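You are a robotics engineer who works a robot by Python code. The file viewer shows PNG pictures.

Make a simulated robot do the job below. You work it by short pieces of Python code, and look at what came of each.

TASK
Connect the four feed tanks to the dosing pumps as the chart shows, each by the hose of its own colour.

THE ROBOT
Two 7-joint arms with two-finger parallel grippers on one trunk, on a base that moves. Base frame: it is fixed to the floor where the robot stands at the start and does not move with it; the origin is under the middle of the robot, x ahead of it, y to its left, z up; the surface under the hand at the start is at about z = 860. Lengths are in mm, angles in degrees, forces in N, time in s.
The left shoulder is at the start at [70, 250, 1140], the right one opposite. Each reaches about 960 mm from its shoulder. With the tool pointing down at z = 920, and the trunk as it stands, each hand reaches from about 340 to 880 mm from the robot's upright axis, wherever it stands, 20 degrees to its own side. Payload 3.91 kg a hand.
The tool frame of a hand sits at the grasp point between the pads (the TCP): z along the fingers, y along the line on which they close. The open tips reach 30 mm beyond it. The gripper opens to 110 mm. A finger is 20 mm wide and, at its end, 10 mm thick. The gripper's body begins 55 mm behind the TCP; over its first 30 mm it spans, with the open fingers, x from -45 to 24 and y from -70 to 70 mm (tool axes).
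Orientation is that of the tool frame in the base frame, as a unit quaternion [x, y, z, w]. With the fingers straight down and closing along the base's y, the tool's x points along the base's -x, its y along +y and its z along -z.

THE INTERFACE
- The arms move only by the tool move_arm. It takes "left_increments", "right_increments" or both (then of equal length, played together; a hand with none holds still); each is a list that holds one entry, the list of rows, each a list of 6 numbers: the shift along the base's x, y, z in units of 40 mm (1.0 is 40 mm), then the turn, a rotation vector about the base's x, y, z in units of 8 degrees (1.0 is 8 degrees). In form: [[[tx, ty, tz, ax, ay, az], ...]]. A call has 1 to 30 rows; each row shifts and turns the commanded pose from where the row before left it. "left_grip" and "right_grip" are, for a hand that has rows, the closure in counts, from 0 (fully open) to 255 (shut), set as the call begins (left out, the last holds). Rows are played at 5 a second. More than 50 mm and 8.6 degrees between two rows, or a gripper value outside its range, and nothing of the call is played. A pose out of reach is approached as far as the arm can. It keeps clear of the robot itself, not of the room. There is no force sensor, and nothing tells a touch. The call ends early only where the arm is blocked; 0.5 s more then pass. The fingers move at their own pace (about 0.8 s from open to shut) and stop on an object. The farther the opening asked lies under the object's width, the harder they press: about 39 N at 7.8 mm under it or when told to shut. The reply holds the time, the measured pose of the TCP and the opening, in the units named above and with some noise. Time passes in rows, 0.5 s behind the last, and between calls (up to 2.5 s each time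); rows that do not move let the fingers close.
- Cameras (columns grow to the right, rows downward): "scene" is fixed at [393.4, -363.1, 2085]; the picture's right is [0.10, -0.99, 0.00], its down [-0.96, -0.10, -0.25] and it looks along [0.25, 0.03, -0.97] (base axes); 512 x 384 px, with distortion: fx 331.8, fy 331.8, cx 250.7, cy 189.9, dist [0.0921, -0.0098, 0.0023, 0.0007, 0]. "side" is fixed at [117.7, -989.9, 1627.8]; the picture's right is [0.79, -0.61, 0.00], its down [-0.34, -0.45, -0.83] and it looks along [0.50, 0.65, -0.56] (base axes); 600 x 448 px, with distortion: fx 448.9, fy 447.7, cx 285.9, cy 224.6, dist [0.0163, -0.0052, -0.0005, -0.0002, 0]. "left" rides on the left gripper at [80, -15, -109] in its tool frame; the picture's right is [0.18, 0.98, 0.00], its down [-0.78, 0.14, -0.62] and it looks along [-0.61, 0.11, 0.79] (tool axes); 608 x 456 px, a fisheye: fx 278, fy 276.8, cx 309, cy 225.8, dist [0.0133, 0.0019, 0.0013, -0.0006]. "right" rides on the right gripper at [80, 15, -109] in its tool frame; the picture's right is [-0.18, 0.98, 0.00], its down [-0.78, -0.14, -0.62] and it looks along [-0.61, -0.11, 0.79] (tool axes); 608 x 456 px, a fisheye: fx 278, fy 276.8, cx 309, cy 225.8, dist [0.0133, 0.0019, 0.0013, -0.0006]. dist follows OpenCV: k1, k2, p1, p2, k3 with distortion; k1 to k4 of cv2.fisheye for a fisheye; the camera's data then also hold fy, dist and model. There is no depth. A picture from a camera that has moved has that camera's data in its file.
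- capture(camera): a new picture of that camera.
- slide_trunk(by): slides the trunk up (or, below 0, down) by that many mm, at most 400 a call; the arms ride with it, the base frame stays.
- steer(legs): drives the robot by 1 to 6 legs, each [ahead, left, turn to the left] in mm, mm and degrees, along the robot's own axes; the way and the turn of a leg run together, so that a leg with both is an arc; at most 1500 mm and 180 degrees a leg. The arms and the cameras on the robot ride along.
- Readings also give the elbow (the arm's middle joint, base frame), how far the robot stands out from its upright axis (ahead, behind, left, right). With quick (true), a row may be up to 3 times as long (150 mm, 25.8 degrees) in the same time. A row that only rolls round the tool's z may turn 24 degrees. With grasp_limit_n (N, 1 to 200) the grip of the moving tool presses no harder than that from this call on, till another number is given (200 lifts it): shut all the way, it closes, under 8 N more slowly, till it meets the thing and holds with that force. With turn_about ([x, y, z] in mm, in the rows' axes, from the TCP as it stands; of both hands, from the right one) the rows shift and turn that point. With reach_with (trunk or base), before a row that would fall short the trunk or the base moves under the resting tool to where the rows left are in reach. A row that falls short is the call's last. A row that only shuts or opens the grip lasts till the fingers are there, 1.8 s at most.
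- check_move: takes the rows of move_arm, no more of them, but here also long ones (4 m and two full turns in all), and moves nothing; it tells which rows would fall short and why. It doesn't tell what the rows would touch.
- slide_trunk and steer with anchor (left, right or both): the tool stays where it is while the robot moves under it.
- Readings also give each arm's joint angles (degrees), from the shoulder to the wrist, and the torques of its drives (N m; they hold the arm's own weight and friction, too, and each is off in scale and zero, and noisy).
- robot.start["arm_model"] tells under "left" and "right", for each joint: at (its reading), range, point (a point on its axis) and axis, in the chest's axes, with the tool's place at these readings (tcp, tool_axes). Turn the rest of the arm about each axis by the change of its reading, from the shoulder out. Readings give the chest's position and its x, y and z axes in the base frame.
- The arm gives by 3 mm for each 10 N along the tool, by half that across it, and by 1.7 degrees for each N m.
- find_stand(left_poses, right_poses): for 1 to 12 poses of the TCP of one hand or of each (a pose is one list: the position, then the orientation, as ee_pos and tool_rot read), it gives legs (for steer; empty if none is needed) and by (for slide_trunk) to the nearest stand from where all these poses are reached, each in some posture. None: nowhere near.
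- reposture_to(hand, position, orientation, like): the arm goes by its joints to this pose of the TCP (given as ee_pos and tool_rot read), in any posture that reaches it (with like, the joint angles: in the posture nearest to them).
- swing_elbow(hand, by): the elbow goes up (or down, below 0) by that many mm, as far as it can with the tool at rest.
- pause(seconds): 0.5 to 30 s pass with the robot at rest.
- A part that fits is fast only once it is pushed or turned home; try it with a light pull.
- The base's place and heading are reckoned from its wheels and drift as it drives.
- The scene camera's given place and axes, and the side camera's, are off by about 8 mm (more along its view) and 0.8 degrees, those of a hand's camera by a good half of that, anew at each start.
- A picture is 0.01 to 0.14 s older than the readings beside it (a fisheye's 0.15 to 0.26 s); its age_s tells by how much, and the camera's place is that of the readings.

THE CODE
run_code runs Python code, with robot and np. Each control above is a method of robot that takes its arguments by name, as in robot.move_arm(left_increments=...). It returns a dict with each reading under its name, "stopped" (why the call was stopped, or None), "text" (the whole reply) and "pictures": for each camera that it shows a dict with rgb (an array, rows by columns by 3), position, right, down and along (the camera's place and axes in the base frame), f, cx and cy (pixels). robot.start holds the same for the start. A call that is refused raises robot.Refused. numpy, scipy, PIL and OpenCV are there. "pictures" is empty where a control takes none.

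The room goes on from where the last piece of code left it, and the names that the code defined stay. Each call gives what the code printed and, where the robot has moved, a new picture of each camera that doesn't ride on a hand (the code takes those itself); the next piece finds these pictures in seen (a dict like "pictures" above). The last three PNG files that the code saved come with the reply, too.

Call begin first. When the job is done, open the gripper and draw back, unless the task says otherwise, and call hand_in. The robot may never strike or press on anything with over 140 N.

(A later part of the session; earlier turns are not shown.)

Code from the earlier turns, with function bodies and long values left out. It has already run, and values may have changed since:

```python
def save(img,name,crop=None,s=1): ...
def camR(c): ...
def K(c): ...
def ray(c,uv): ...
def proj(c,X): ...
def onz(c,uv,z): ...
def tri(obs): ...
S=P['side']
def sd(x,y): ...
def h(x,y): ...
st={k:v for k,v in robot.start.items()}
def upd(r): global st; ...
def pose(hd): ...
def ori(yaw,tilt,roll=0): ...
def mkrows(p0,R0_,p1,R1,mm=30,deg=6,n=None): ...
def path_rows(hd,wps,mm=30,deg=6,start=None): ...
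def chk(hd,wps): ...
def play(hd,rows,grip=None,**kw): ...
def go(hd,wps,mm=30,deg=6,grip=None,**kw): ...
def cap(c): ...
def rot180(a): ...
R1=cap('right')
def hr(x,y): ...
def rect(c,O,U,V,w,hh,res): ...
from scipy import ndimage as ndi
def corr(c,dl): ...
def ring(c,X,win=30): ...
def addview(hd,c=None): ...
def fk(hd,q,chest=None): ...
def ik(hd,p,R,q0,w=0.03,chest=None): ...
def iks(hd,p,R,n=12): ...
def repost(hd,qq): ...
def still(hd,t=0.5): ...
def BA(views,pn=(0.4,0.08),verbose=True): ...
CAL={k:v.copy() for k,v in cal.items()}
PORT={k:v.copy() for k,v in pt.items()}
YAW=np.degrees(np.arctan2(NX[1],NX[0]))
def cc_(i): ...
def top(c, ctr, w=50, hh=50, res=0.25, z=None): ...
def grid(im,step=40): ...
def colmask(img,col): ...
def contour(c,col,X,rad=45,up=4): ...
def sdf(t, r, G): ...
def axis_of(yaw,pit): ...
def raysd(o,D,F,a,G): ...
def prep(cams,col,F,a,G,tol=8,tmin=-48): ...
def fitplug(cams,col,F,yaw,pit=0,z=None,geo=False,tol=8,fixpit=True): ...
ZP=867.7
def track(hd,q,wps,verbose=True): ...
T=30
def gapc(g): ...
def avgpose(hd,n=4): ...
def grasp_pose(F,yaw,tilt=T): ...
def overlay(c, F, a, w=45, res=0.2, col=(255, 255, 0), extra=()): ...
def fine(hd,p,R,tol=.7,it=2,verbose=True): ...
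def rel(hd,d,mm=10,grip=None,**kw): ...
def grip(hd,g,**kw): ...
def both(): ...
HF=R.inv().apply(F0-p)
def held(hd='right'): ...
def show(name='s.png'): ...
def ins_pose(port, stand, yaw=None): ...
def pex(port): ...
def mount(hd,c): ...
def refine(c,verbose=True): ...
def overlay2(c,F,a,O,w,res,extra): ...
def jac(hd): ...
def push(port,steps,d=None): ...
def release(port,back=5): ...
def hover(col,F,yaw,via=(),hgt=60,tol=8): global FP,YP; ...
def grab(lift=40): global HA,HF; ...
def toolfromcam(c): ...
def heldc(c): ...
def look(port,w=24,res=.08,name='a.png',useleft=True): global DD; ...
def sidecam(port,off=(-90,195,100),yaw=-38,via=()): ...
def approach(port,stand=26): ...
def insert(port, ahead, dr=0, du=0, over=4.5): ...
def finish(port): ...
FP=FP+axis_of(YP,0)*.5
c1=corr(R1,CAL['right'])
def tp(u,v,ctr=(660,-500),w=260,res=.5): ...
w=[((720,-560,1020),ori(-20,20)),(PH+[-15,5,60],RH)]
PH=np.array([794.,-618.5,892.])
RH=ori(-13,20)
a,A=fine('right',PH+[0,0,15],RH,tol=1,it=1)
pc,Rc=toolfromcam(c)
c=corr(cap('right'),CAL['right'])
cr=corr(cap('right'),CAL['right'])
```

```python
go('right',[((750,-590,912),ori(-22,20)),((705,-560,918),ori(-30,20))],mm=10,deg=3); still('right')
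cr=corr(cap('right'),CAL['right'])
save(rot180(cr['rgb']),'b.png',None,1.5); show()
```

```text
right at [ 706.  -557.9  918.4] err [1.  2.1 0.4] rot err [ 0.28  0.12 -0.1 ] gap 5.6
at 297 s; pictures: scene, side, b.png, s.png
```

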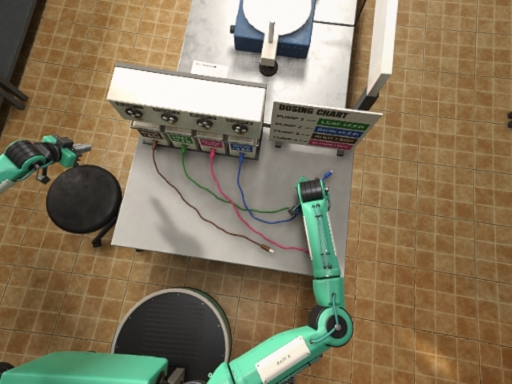

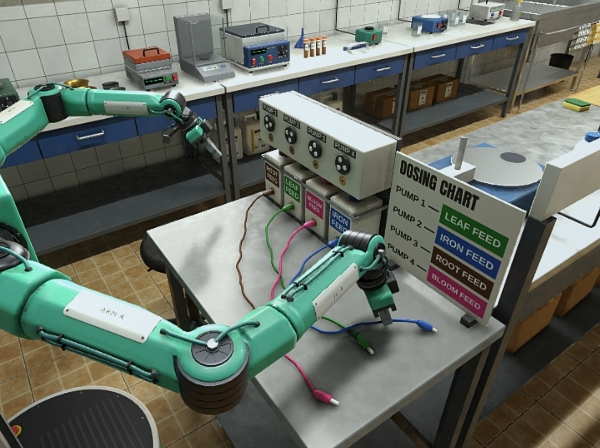

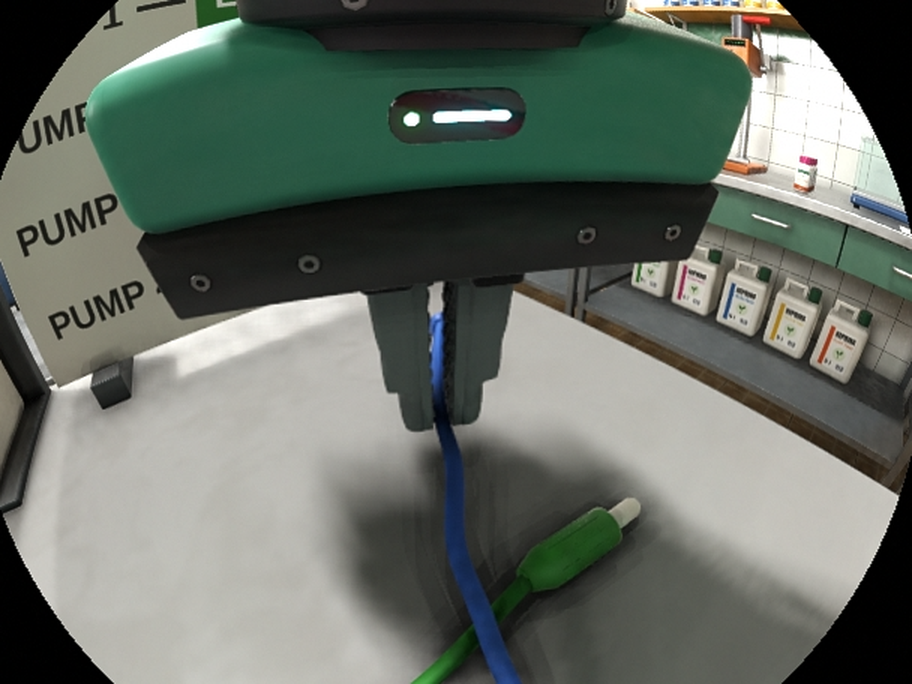

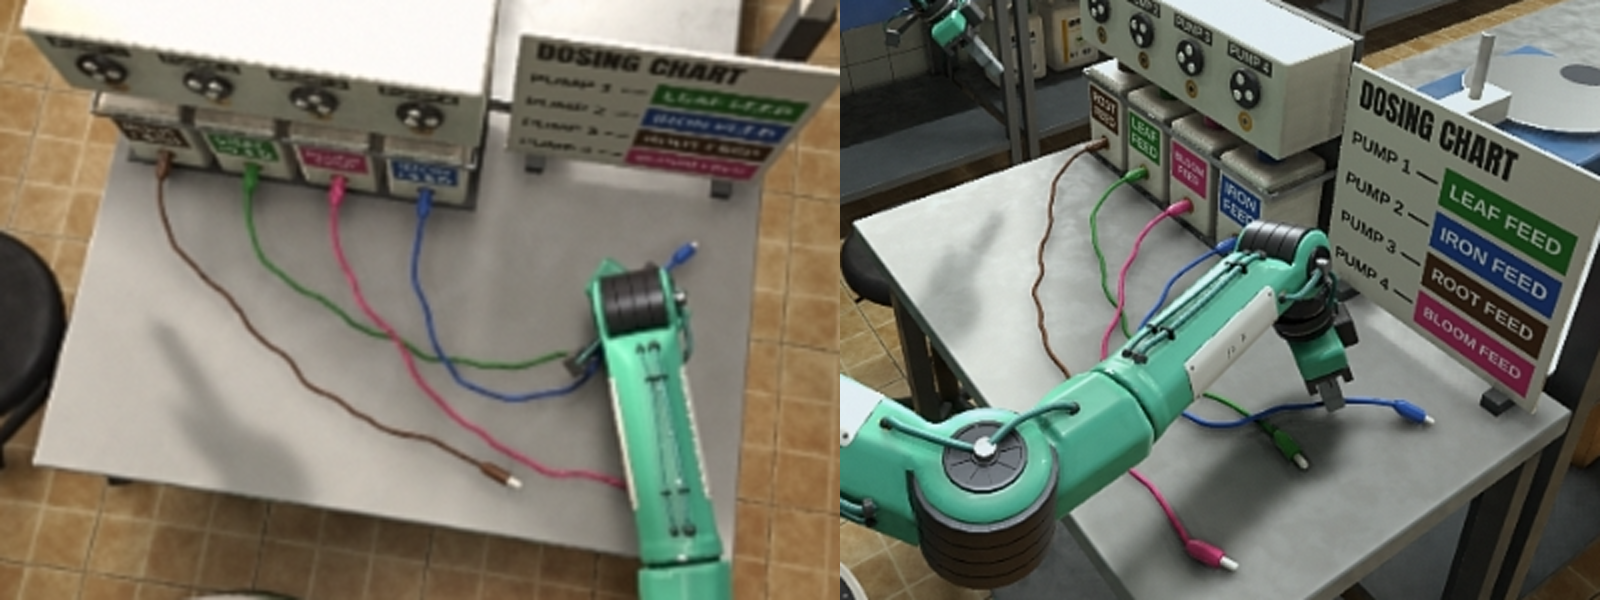

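```python
go('right',[((700,-548,897),ori(-32,20))],mm=6,deg=3)
grip('right',gapc(24)); rel('right',(0,0,30),mm=10)
go('right',[((735,-580,975),ori(-42,T))],grip=gapc(40)); still('right')
cr=corr(cap('right'),CAL['right'])
save(rot180(cr['rgb']),'b.png',None,1.5)
save(grid(top(cr,(760,-600,867.7),100,100,.25),40),'s.png')
```

```text
right at [ 700.7 -548.8  897. ] err [ 0.7 -0.8  0. ] rot err [-0.02  0.    0.06] gap 5.6
gap 24.7
right at [ 733.5 -579.2  974.2] err [-1.5  0.8 -0.8] rot err [ 0.02 -0.16  0.06] gap 40.7
at 303 s; pictures: scene, side, b.png, s.png
```

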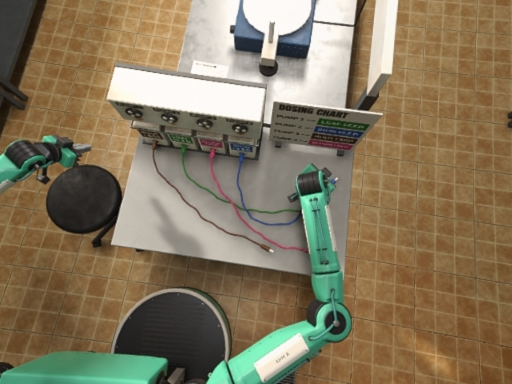

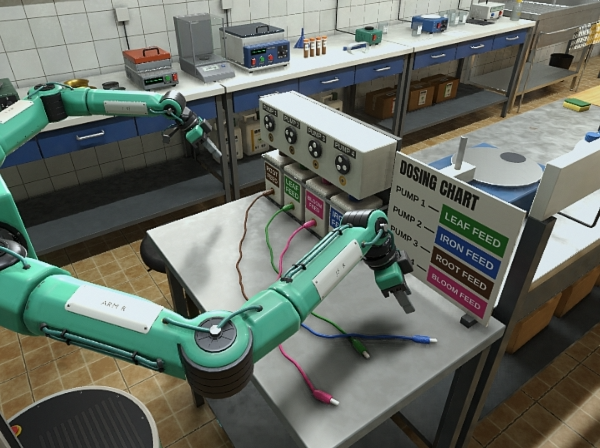

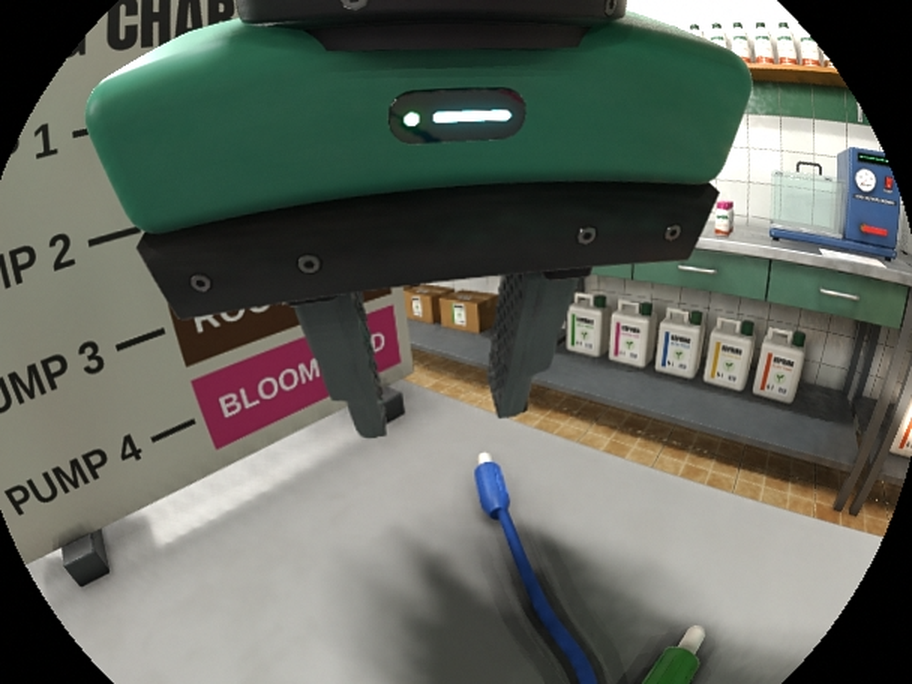

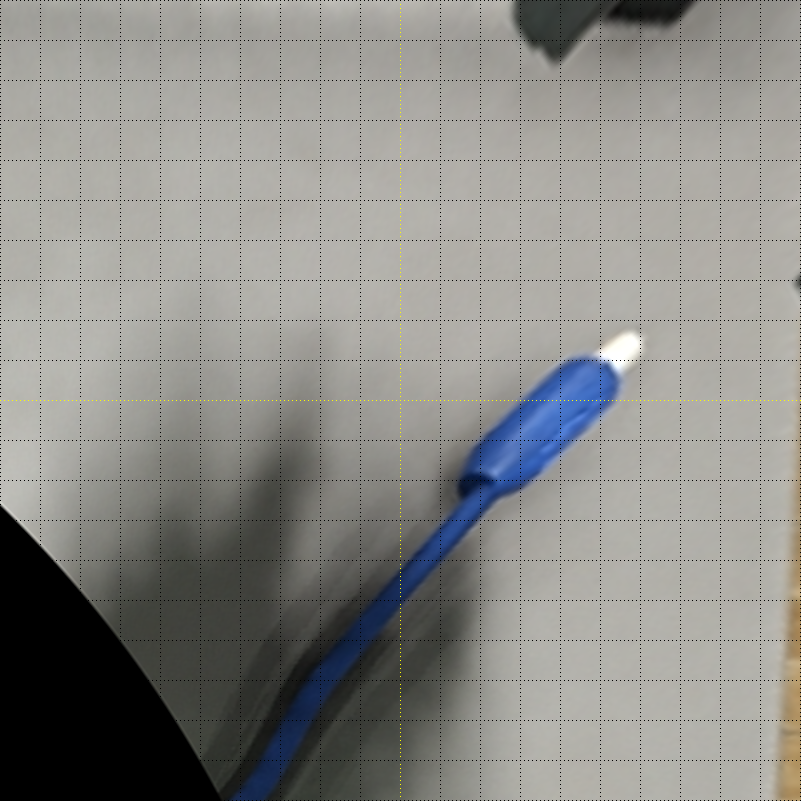

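```python
def prep(cams,col,F,a,G,tol=8,tmin=-35):
    dat=[]
    for c in cams:
        p=contour(c,col,F-a*18)
        if len(p)==0: continue
        D=np.array([ray(c,u)[1] for u in p]); o=np.array(c['position'])
        v,t=raysd(o,D,F,a,G); k=(np.abs(v)<tol)&(t>tmin)
        if k.sum()>10: dat.append((o,D[k]))
    return dat
cA=cr
hover('blue',(761,-640,ZP),-50)
cB=corr(cap('right'),CAL['right'])
x,e,n=fitplug([cA,cB],'blue',FP,YP,fixpit=False); print(x[:5],e,n)
save(np.hstack([overlay(c,FP,axis_of(YP,0)) for c in (cA,cB)]),'a.png',None,1.5)
```

```text
right at [ 744.4 -618.7  951.2] err [ 1.4  -0.15 -0.8 ] rot err [ 0.28  0.05 -0.28] gap 30.9
[ 761.  -640.   867.7  -50.     0. ] 0.0 [] [79.5, 55.5, -75.8, 63.1, 56.9, -76.0, 59.7]
[ 763.44 -646.14  866.15  -46.52   -0.21] 0.06836490763435421 [80]
at 307 s; pictures: scene, side, b.png, a.png
```

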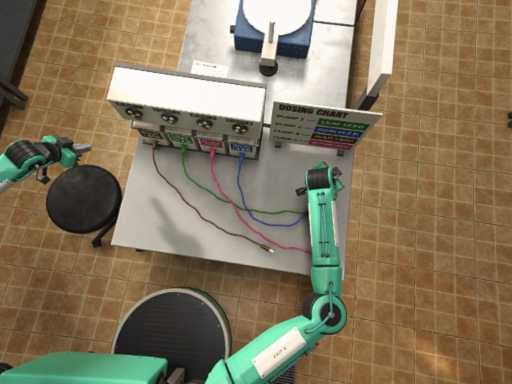

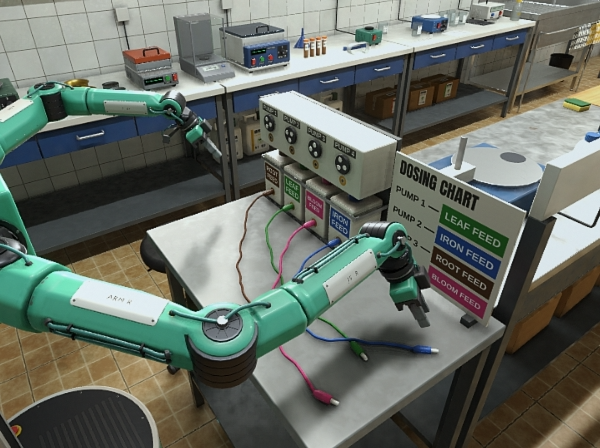

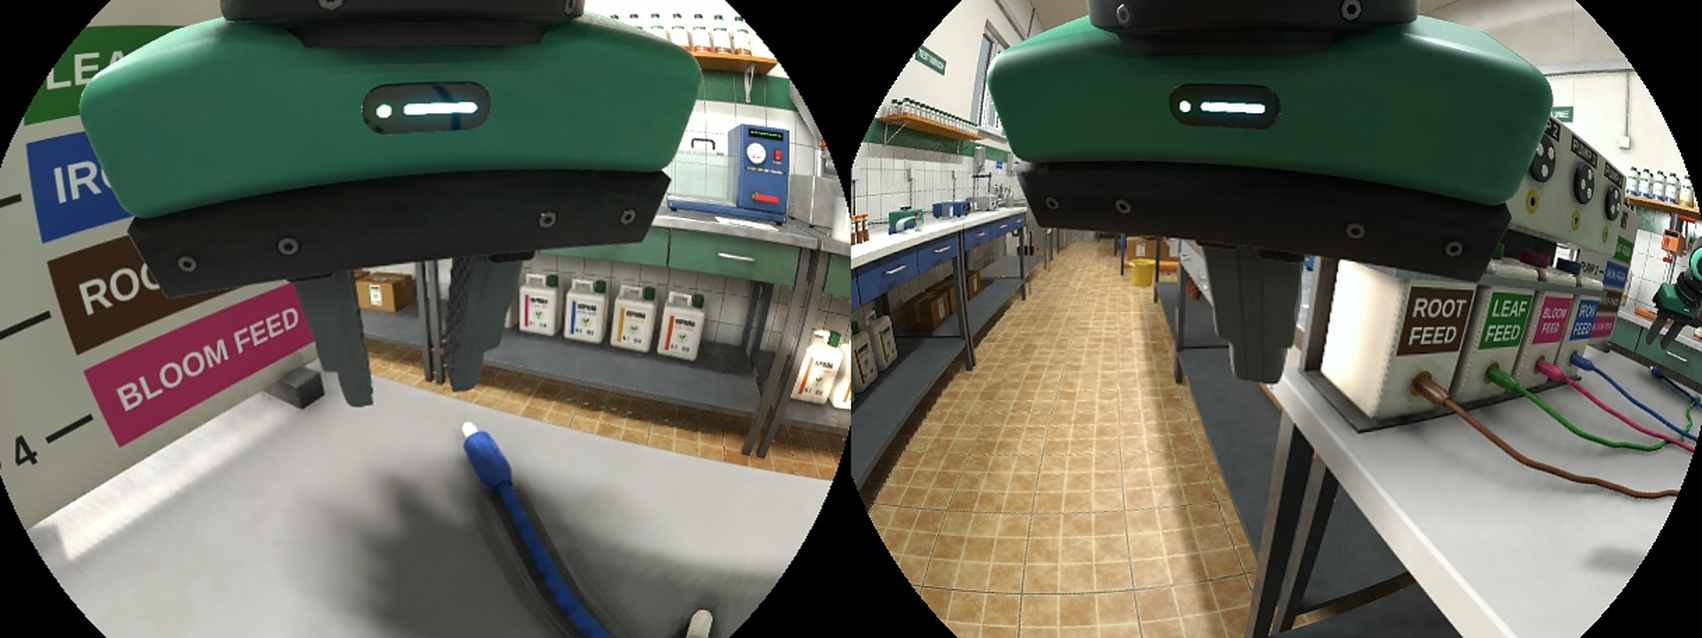

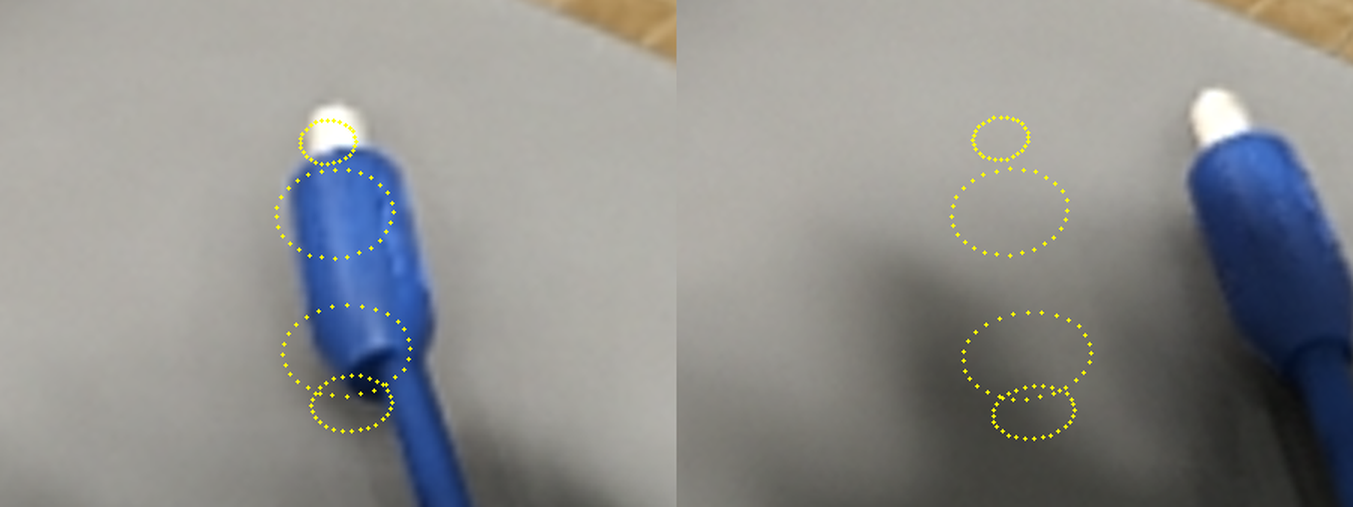

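```python
def findplug(c,col,ctr,w=90):
    res=.5; im=top(c,(ctr[0],ctr[1],ZP),w,w,res); m=ndi.binary_fill_holes(colmask(im,col)>1)
    dt=ndi.distance_transform_edt(m)*res; core=dt>5.5; lab,n=ndi.label(core)
    if n==0: return None
    best=None
    for i in range(1,n+1):
        v,u=np.nonzero(lab==i); P_=np.c_[ctr[0]+w-v*res,ctr[1]+w-u*res]; d=np.linalg.norm(P_.mean(0)-ctr[:2])
        if len(v)>60 and (best is None or d<best[0]): best=(d,P_)
    P_=best[1]; mu=P_.mean(0); ev,V=np.linalg.eigh(np.cov(P_.T)); a=V[:,1]
    return mu,np.degrees(np.arctan2(a[1],a[0]))
def locate(c,col,ctr,yaw,w=90):
    mu,y=findplug(c,col,np.array(ctr,float),w)
    if np.cos(np.radians(y-yaw))<0: y=(y+360)%360-180
    F=np.r_[mu,ZP]+axis_of(y,0)*13
    x,e,n=fitplug([c],col,F,y,z=ZP,tol=8); return x[:3],x[3],e,n,st['time_s']
for i in range(3):
    c=corr(cap('right'),CAL['right']); o=locate(c,'blue',(730,-650),-45); print(o); still('right',1.0)
save(overlay(c,o[0],axis_of(o[1],0)),'a.png',None,1.5); save(rot180(c['rgb']),'b.png',None,1.5)
```

```text
(array([ 738.74, -665.86,  867.7 ]), np.float64(-47.03411616962849), np.float64(0.1999356968040189), [92], 307.0)
(array([ 738.59, -665.98,  867.7 ]), np.float64(-46.68706459804723), np.float64(0.24727643529626933), [91], 308.0)
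(array([ 738.44, -666.  ,  867.7 ]), np.float64(-47.02726151411702), np.float64(0.2148618961580818), [91], 309.0)
at 310 s; pictures: scene, side, a.png, b.png
```

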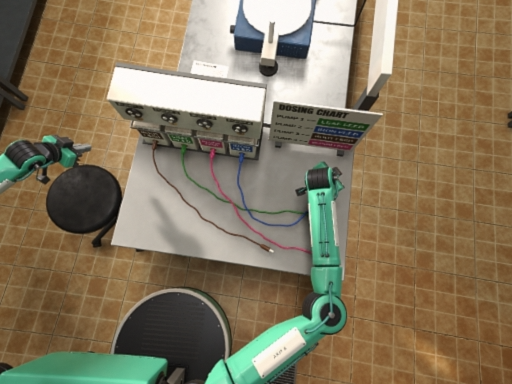

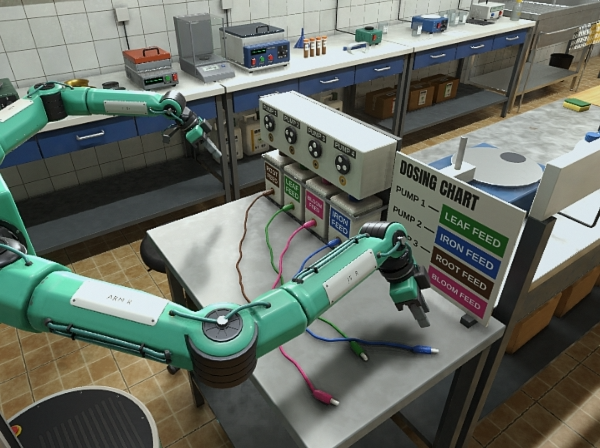

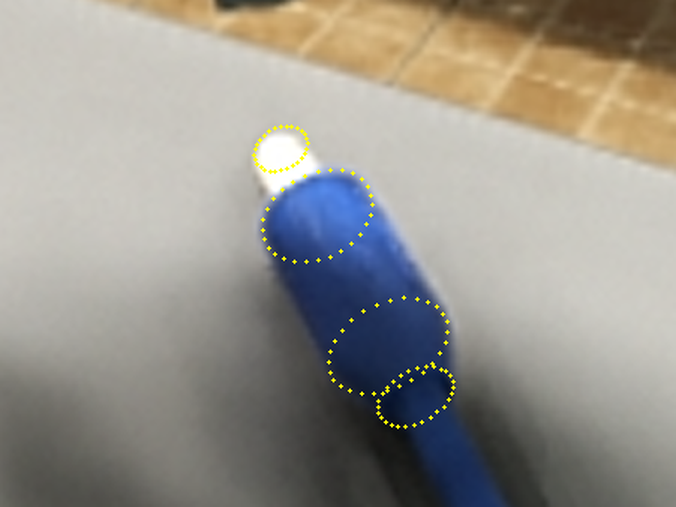

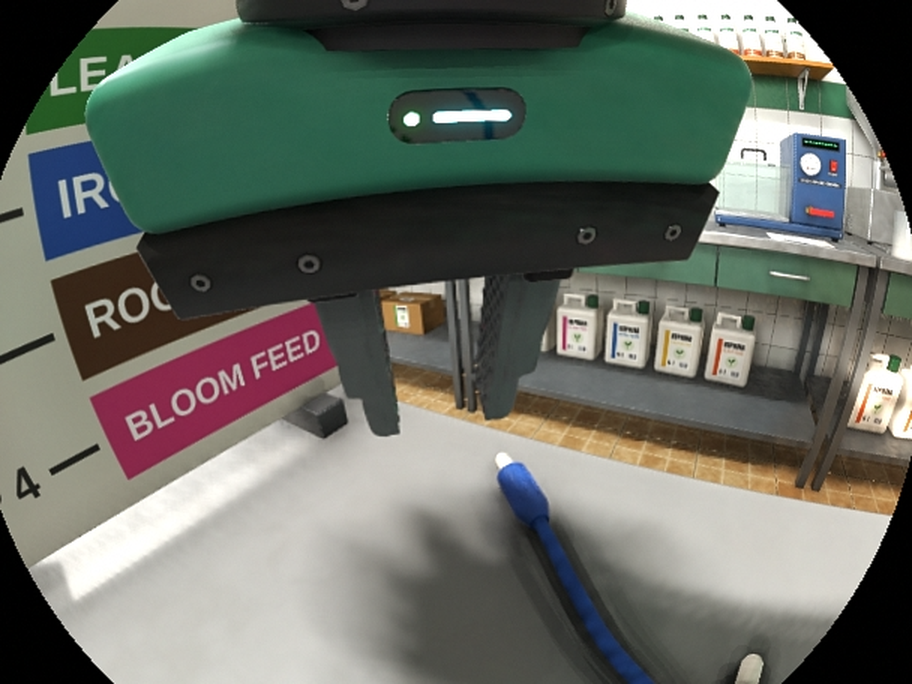

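```python
hover('blue',o[0],o[1])
c=corr(cap('right'),CAL['right']); o=locate(c,'blue',o[0][:2],o[1]); print(o)
if np.linalg.norm(o[0]-FP)<2:
    FP=(FP+o[0])/2; YP=(YP+o[1])/2
    grab(); HF[1]=0
```

```text
right at [ 719.3 -645.6  951.8] err [-0.05 -0.09 -0.2 ] rot err [0.04 0.19 0.29] gap 30.9
[ 738.75 -666.6   867.7   -45.9    -0.  ] 0.12041786329240711 [102] [78.0, 60.3, -73.7, 66.3, 58.2, -74.7, 54.4]
(array([ 738.72, -666.58,  867.7 ]), np.float64(-45.909646303917185), np.float64(0.11389298733060016), [101], 311.3)
right at [ 720.5 -646.9  907.8] err [ 1.25 -0.42  0.8 ] rot err [ 0.01 -0.13 -0.29] gap 30.9
  fine right [ 719.5 -646.5  906.8] left over [-0.25  0.02  0.2 ] [-0.11  0.02  0.03] it 1
  fine right [ 719.  -648.3  892.9] left over [ 0.25  1.82 -0.9 ] [-0.17 -0.11 -0.  ] it 2
gap 14.2
HF [-11.34   0.5   35.46]
gap 14.2
at 320 s; pictures: scene, side, b.png, a.png
```

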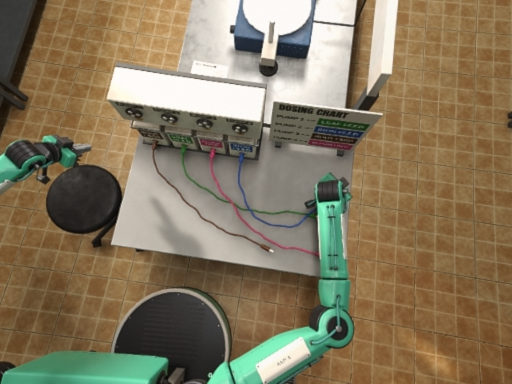

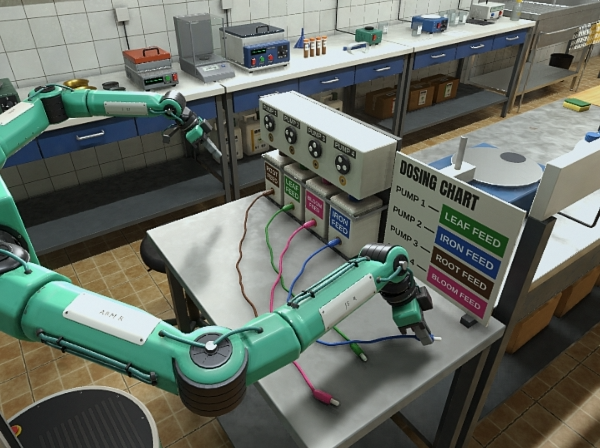

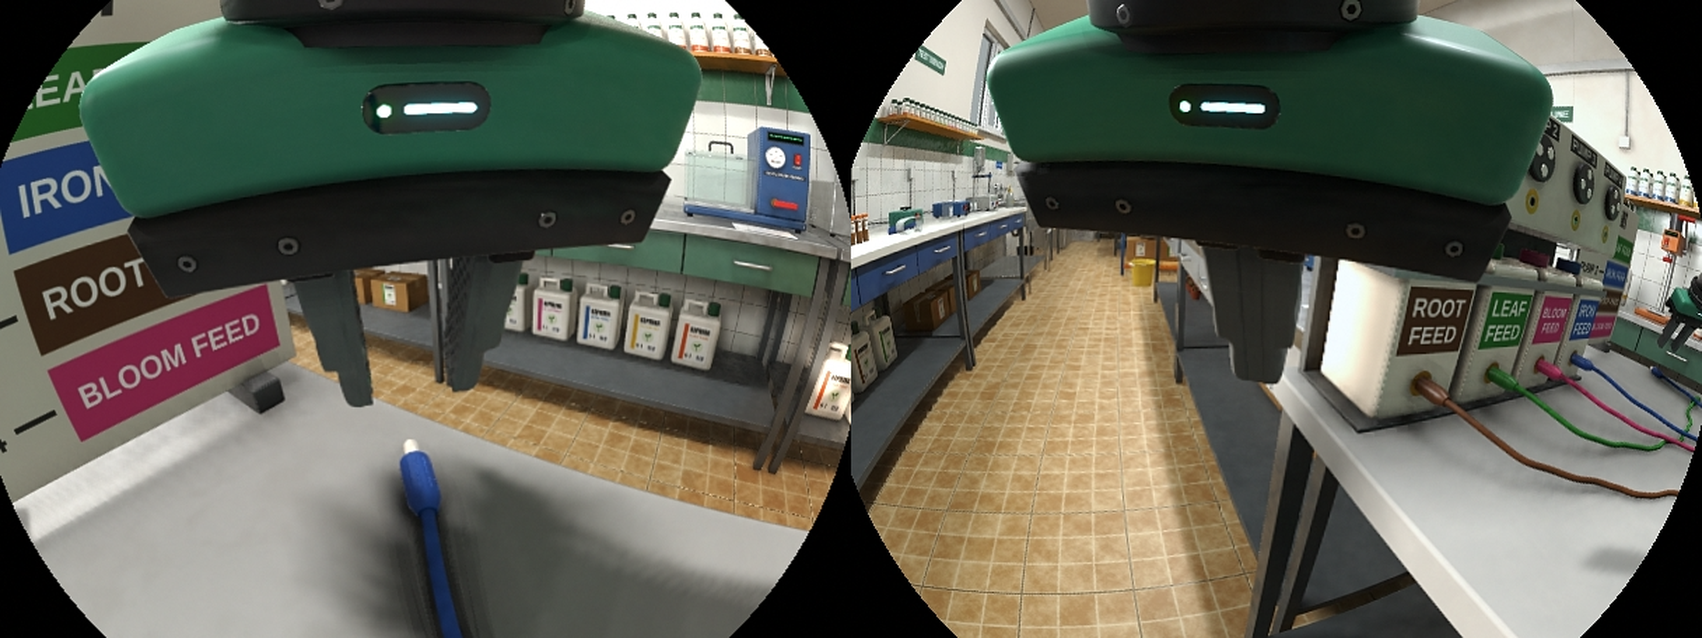

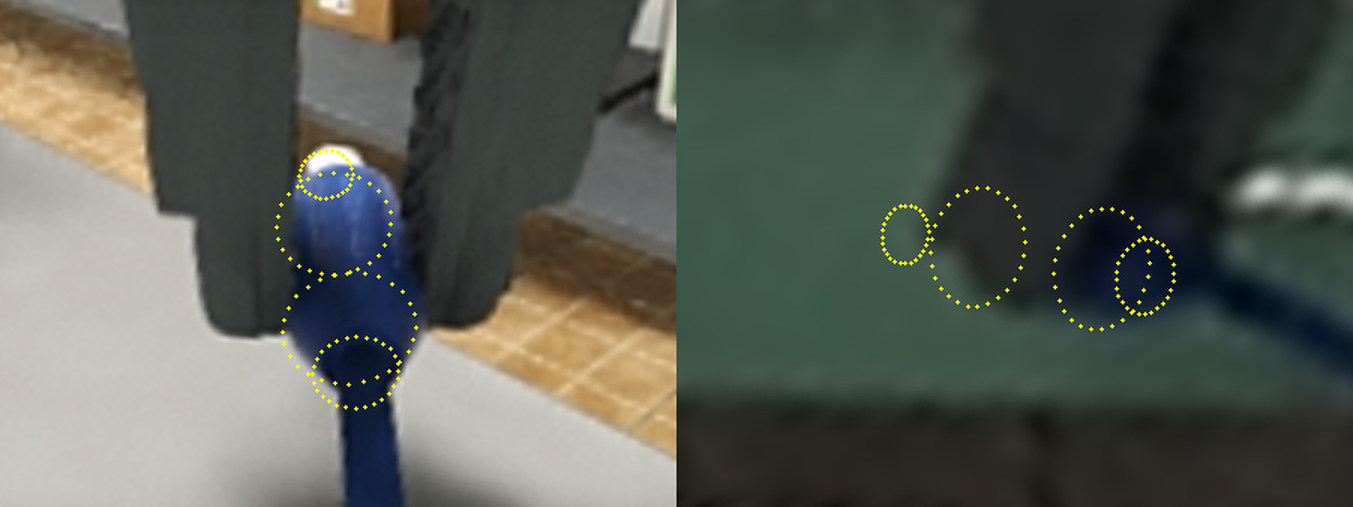

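```python
p,R=ins_pose('p2',70)
w=[((690,-560,1060),ori(-35,T)),((660,-400,1170),ori(-15,T)),((680,-230,1170),ori(YAW,T)),(p,R)]
print(chk('right',w))
go('right',w[:2],mm=20,deg=5); show('s1.png')
go('right',w[2:],mm=20,deg=5); still('right'); show(); print(st['right_joint angles'],st['right_finger_gap'])
```

```text
every row is in reach
right at [ 659.7 -400.4 1174.1] err [-0.3 -0.4  4.1] rot err [-0.01 -0.06 -0.12] gap 14.2
right at [ 740.8  -63.5 1111.1] err [-0.09  1.9  -2.38] rot err [ 0.11 -0.05  0.03] gap 14.2
[94.4, 18.9, -75.3, 79.7, 64.2, -92.2, 60.5] 14.2
at 330 s; pictures: scene, side, s1.png, s.png
```

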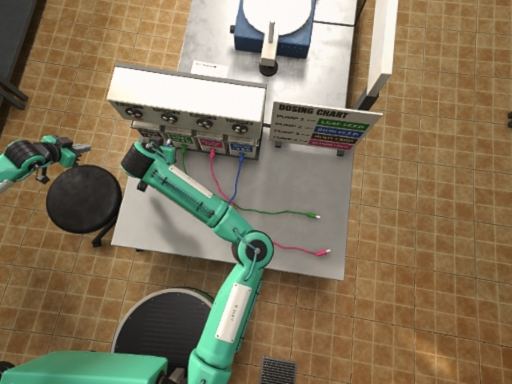

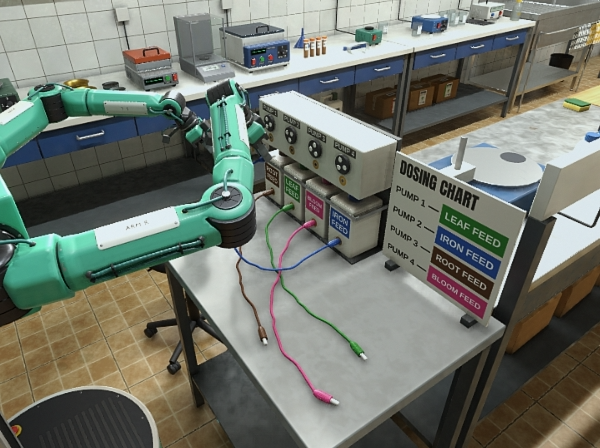

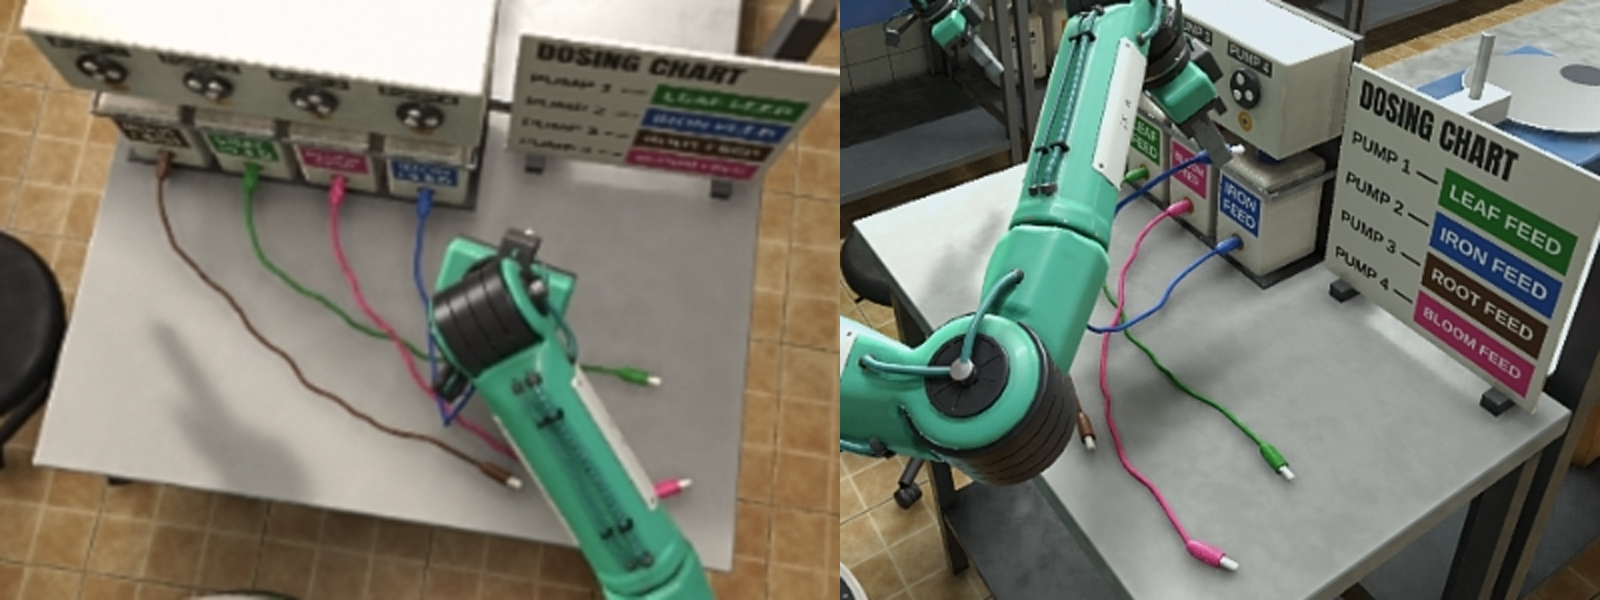

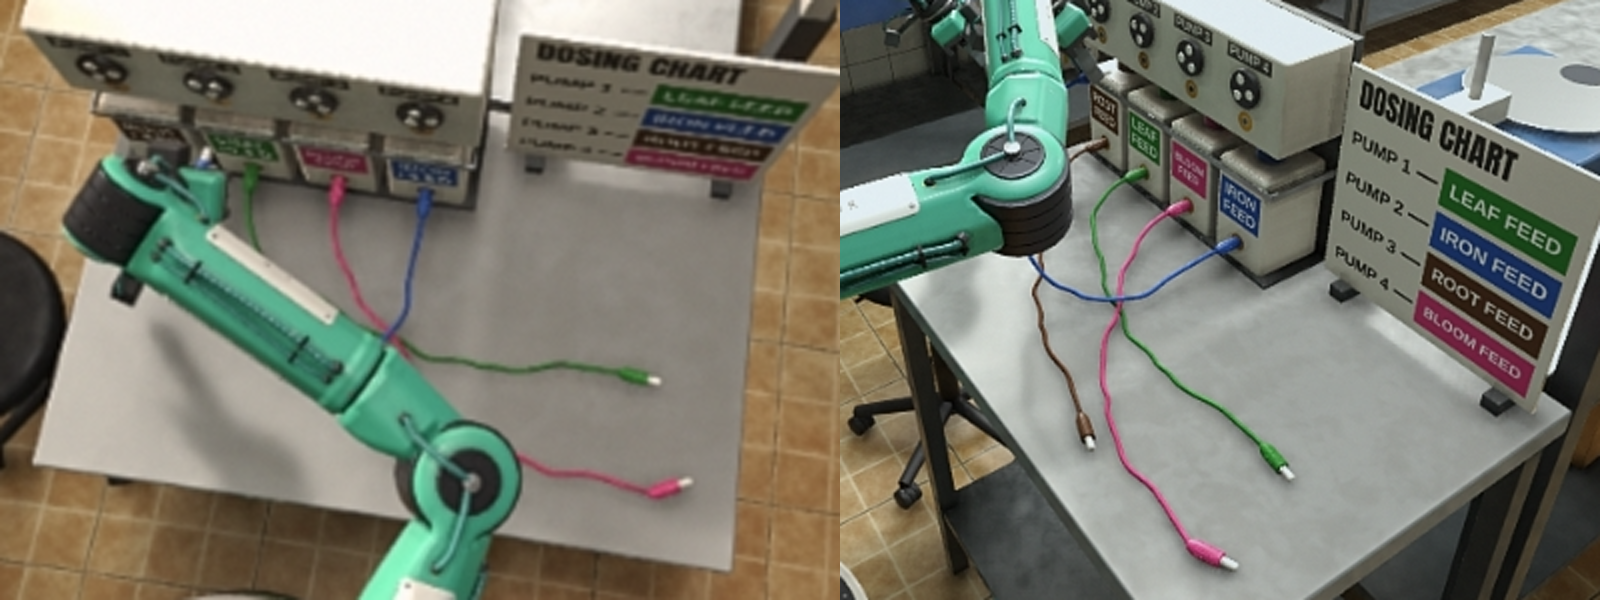

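```python
approach('p2'); sidecam('p2',off=(-85,205,100),yaw=-36,via=[((730,230,1150),ori(-33,35))])
cr,cl=look('p2')
save(np.hstack([rot180(cr['rgb']),rot180(cl['rgb'])]),'b.png',None,1.4)
save(overlay2(cl,*heldc(cr),PORT['p2']+[-20,0,40],80,.2,pex('p2')),'c.png')
```

```text
right at [ 770.9  -68.3 1112.3] err [ 1.07 -1.1  -1.18] rot err [ 0.11 -0.05  0.03] gap 14.2
left at [ 757.4  130.7 1191.9] err [ 4.16 -2.84  3.46] rot err [ 0.07 -0.14  0.01] gap 0.0
refine ['p1', 'p3', 'p4'] [-1.01  0.58 -0.31 -0.07 -0.08  0.04] res 0.09687474144345742
refine ['p1', 'p2'] [ 0.16 -0.08  0.09 -0.01  0.08 -0.05] res 0.04215712157377993
by readings (ahead,right,up) -26.8 0.0 -0.6 gap 14.2
TIP by camera (ahead,right,up) [-11.05   0.53  -0.99] axis right/up deg [0.07 0.18]
at 335 s; pictures: scene, side, a.png, b.png, c.png
```

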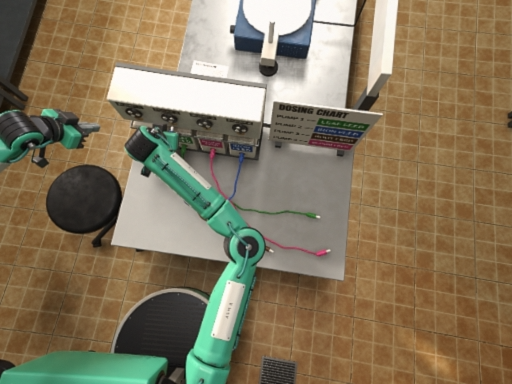

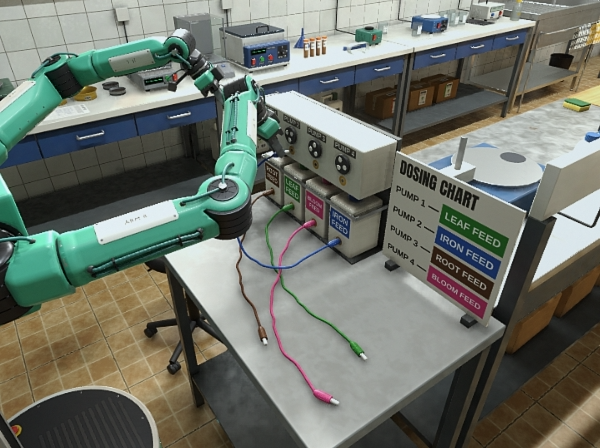

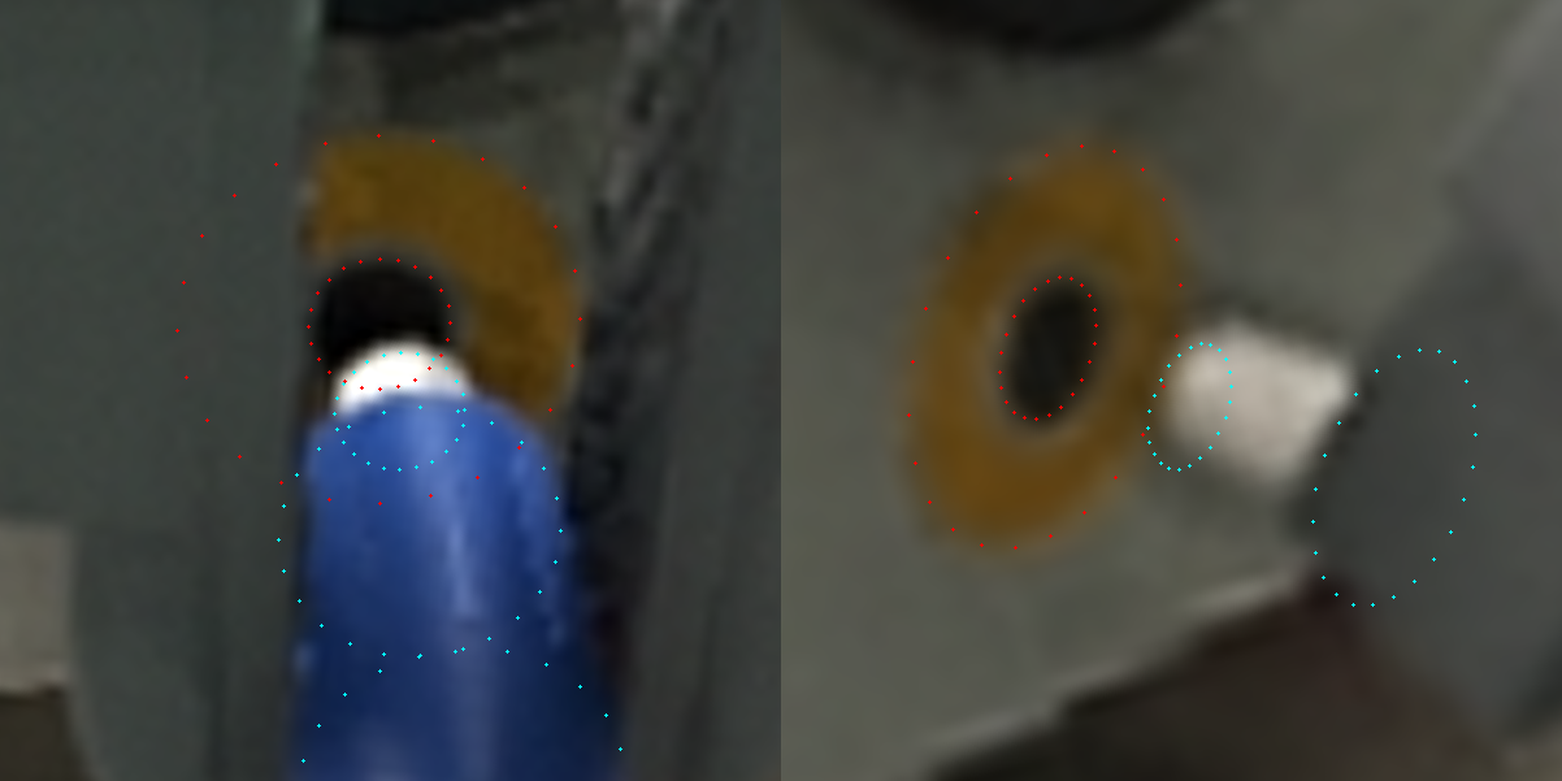

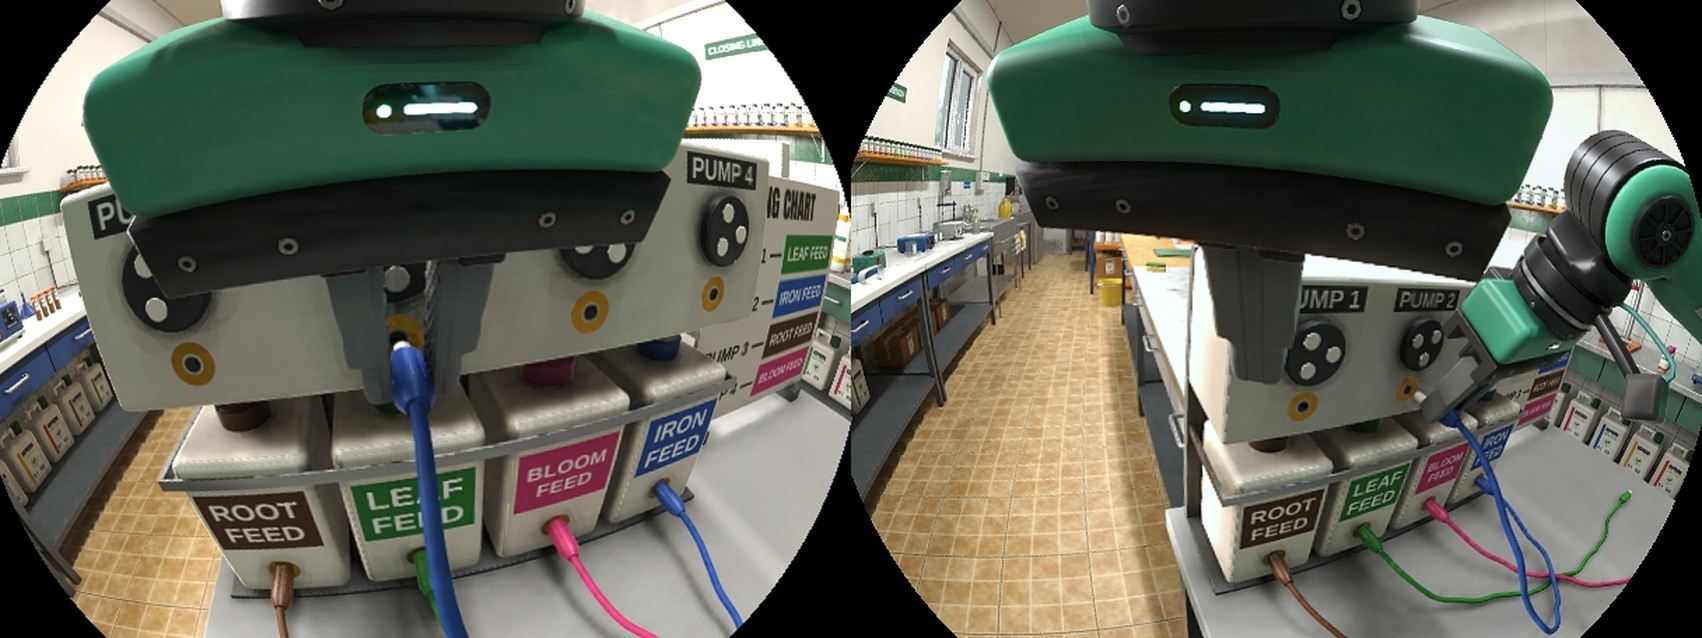

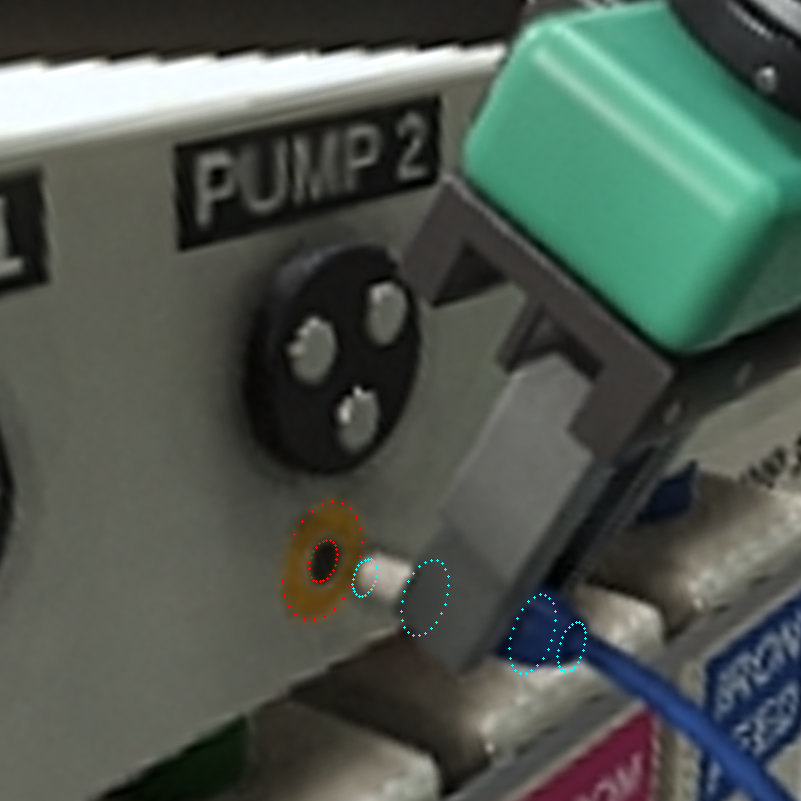

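```python
cr,cl=insert('p2',DD[0]-.8,-.5,0)
```

```text
cmd -16.0  plug -13.9 -0.2 0.8  force 0 -1 0 gap 14.2
cmd -13.0  plug -11.6 0.5 -1.3  force 2 -0 4 gap 14.2
cmd -10.0  plug -9.4 -0.5 0.0  force 5 -0 4 gap 14.2
cmd -7.0  plug -5.5 0.0 -1.5  force 4 -0 3 gap 14.2
cmd -4.5  plug -4.7 -0.3 -0.4  force 7 -0 6 gap 14.2
cmd -2.0  plug -4.2 0.5 -2.9  force 12 -0 5 gap 14.2
cmd 0.0  plug -1.5 -0.2 -1.1  force 9 1 7 gap 14.2
cmd 2.0  plug -1.1 -0.2 -1.1  force 10 -1 7 gap 14.2
cmd 4.5  plug 0.4 -0.4 -1.0  force 13 -2 5 gap 14.2
refine ['p1', 'p3', 'p4'] [ 0.01  0.21 -0.11 -0.02  0.01  0.02] res 0.0065978358273639515
refine ['p1', 'p3'] [ 0.44 -0.07 -0.12 -0.01  0.07 -0.04] res 0.03266815108827359
by readings (ahead,right,up) 0.4 -0.4 -1.0 gap 14.2
TIP by camera (ahead,right,up) [16.56  0.07 -1.53] axis right/up deg [-0.07 -0.64]
at 342 s; pictures: scene, side, a.png
```

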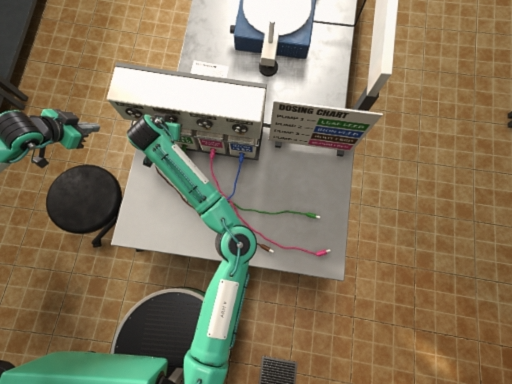

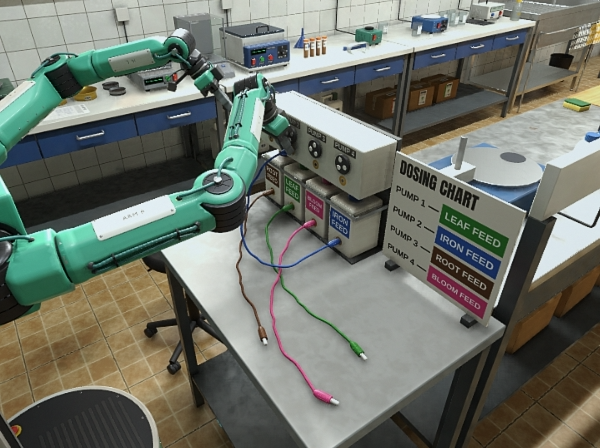

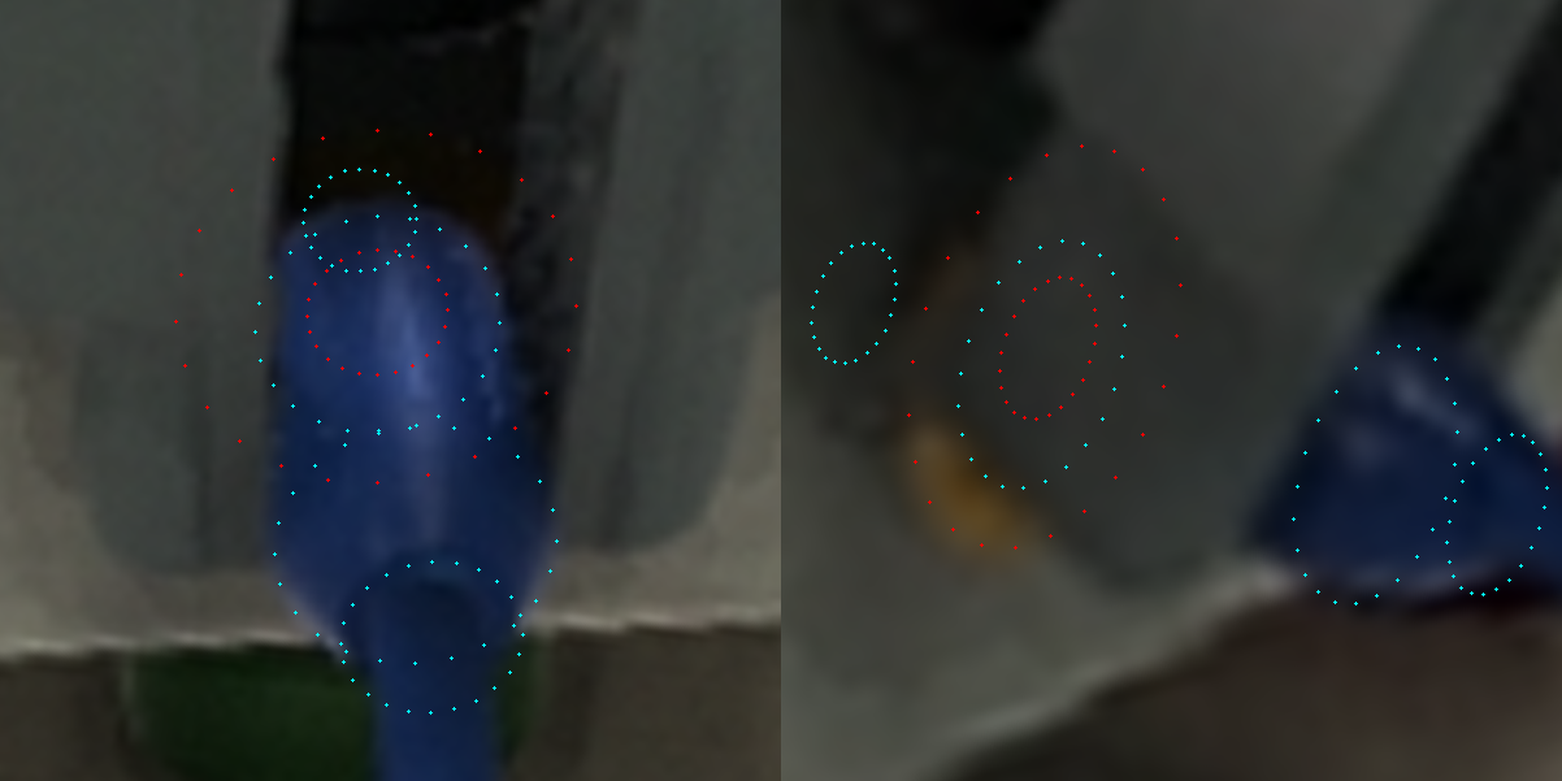

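```python
finish('p2')
```

```text
cmd 2.0  plug 0.4 -0.5 -1.0  force 7 -1 2 gap 14.2
cmd -1.0  plug 0.4 -0.5 -1.0  force 2 -0 0 gap 14.2
cmd -4.5  plug 0.4 -0.5 -1.1  force -10 2 -2 gap 14.2
cmd -6.5  plug 0.4 -0.5 -1.2  force -17 3 -3 gap 14.2
cmd -8.0  plug 1.3 0.3 -0.8  force -19 2 -2 gap 14.2
gap 32.3
refine ['p1', 'p3', 'p4'] [-0.44 -0.65 -0.17  0.13 -0.05 -0.05] res 0.03256139241344158
refine ['p1', 'p3'] [ 0.66 -0.12 -0.2  -0.01  0.1  -0.06] res 0.05071915938401617
at 349 s; pictures: scene, side, a.png, s.png
```

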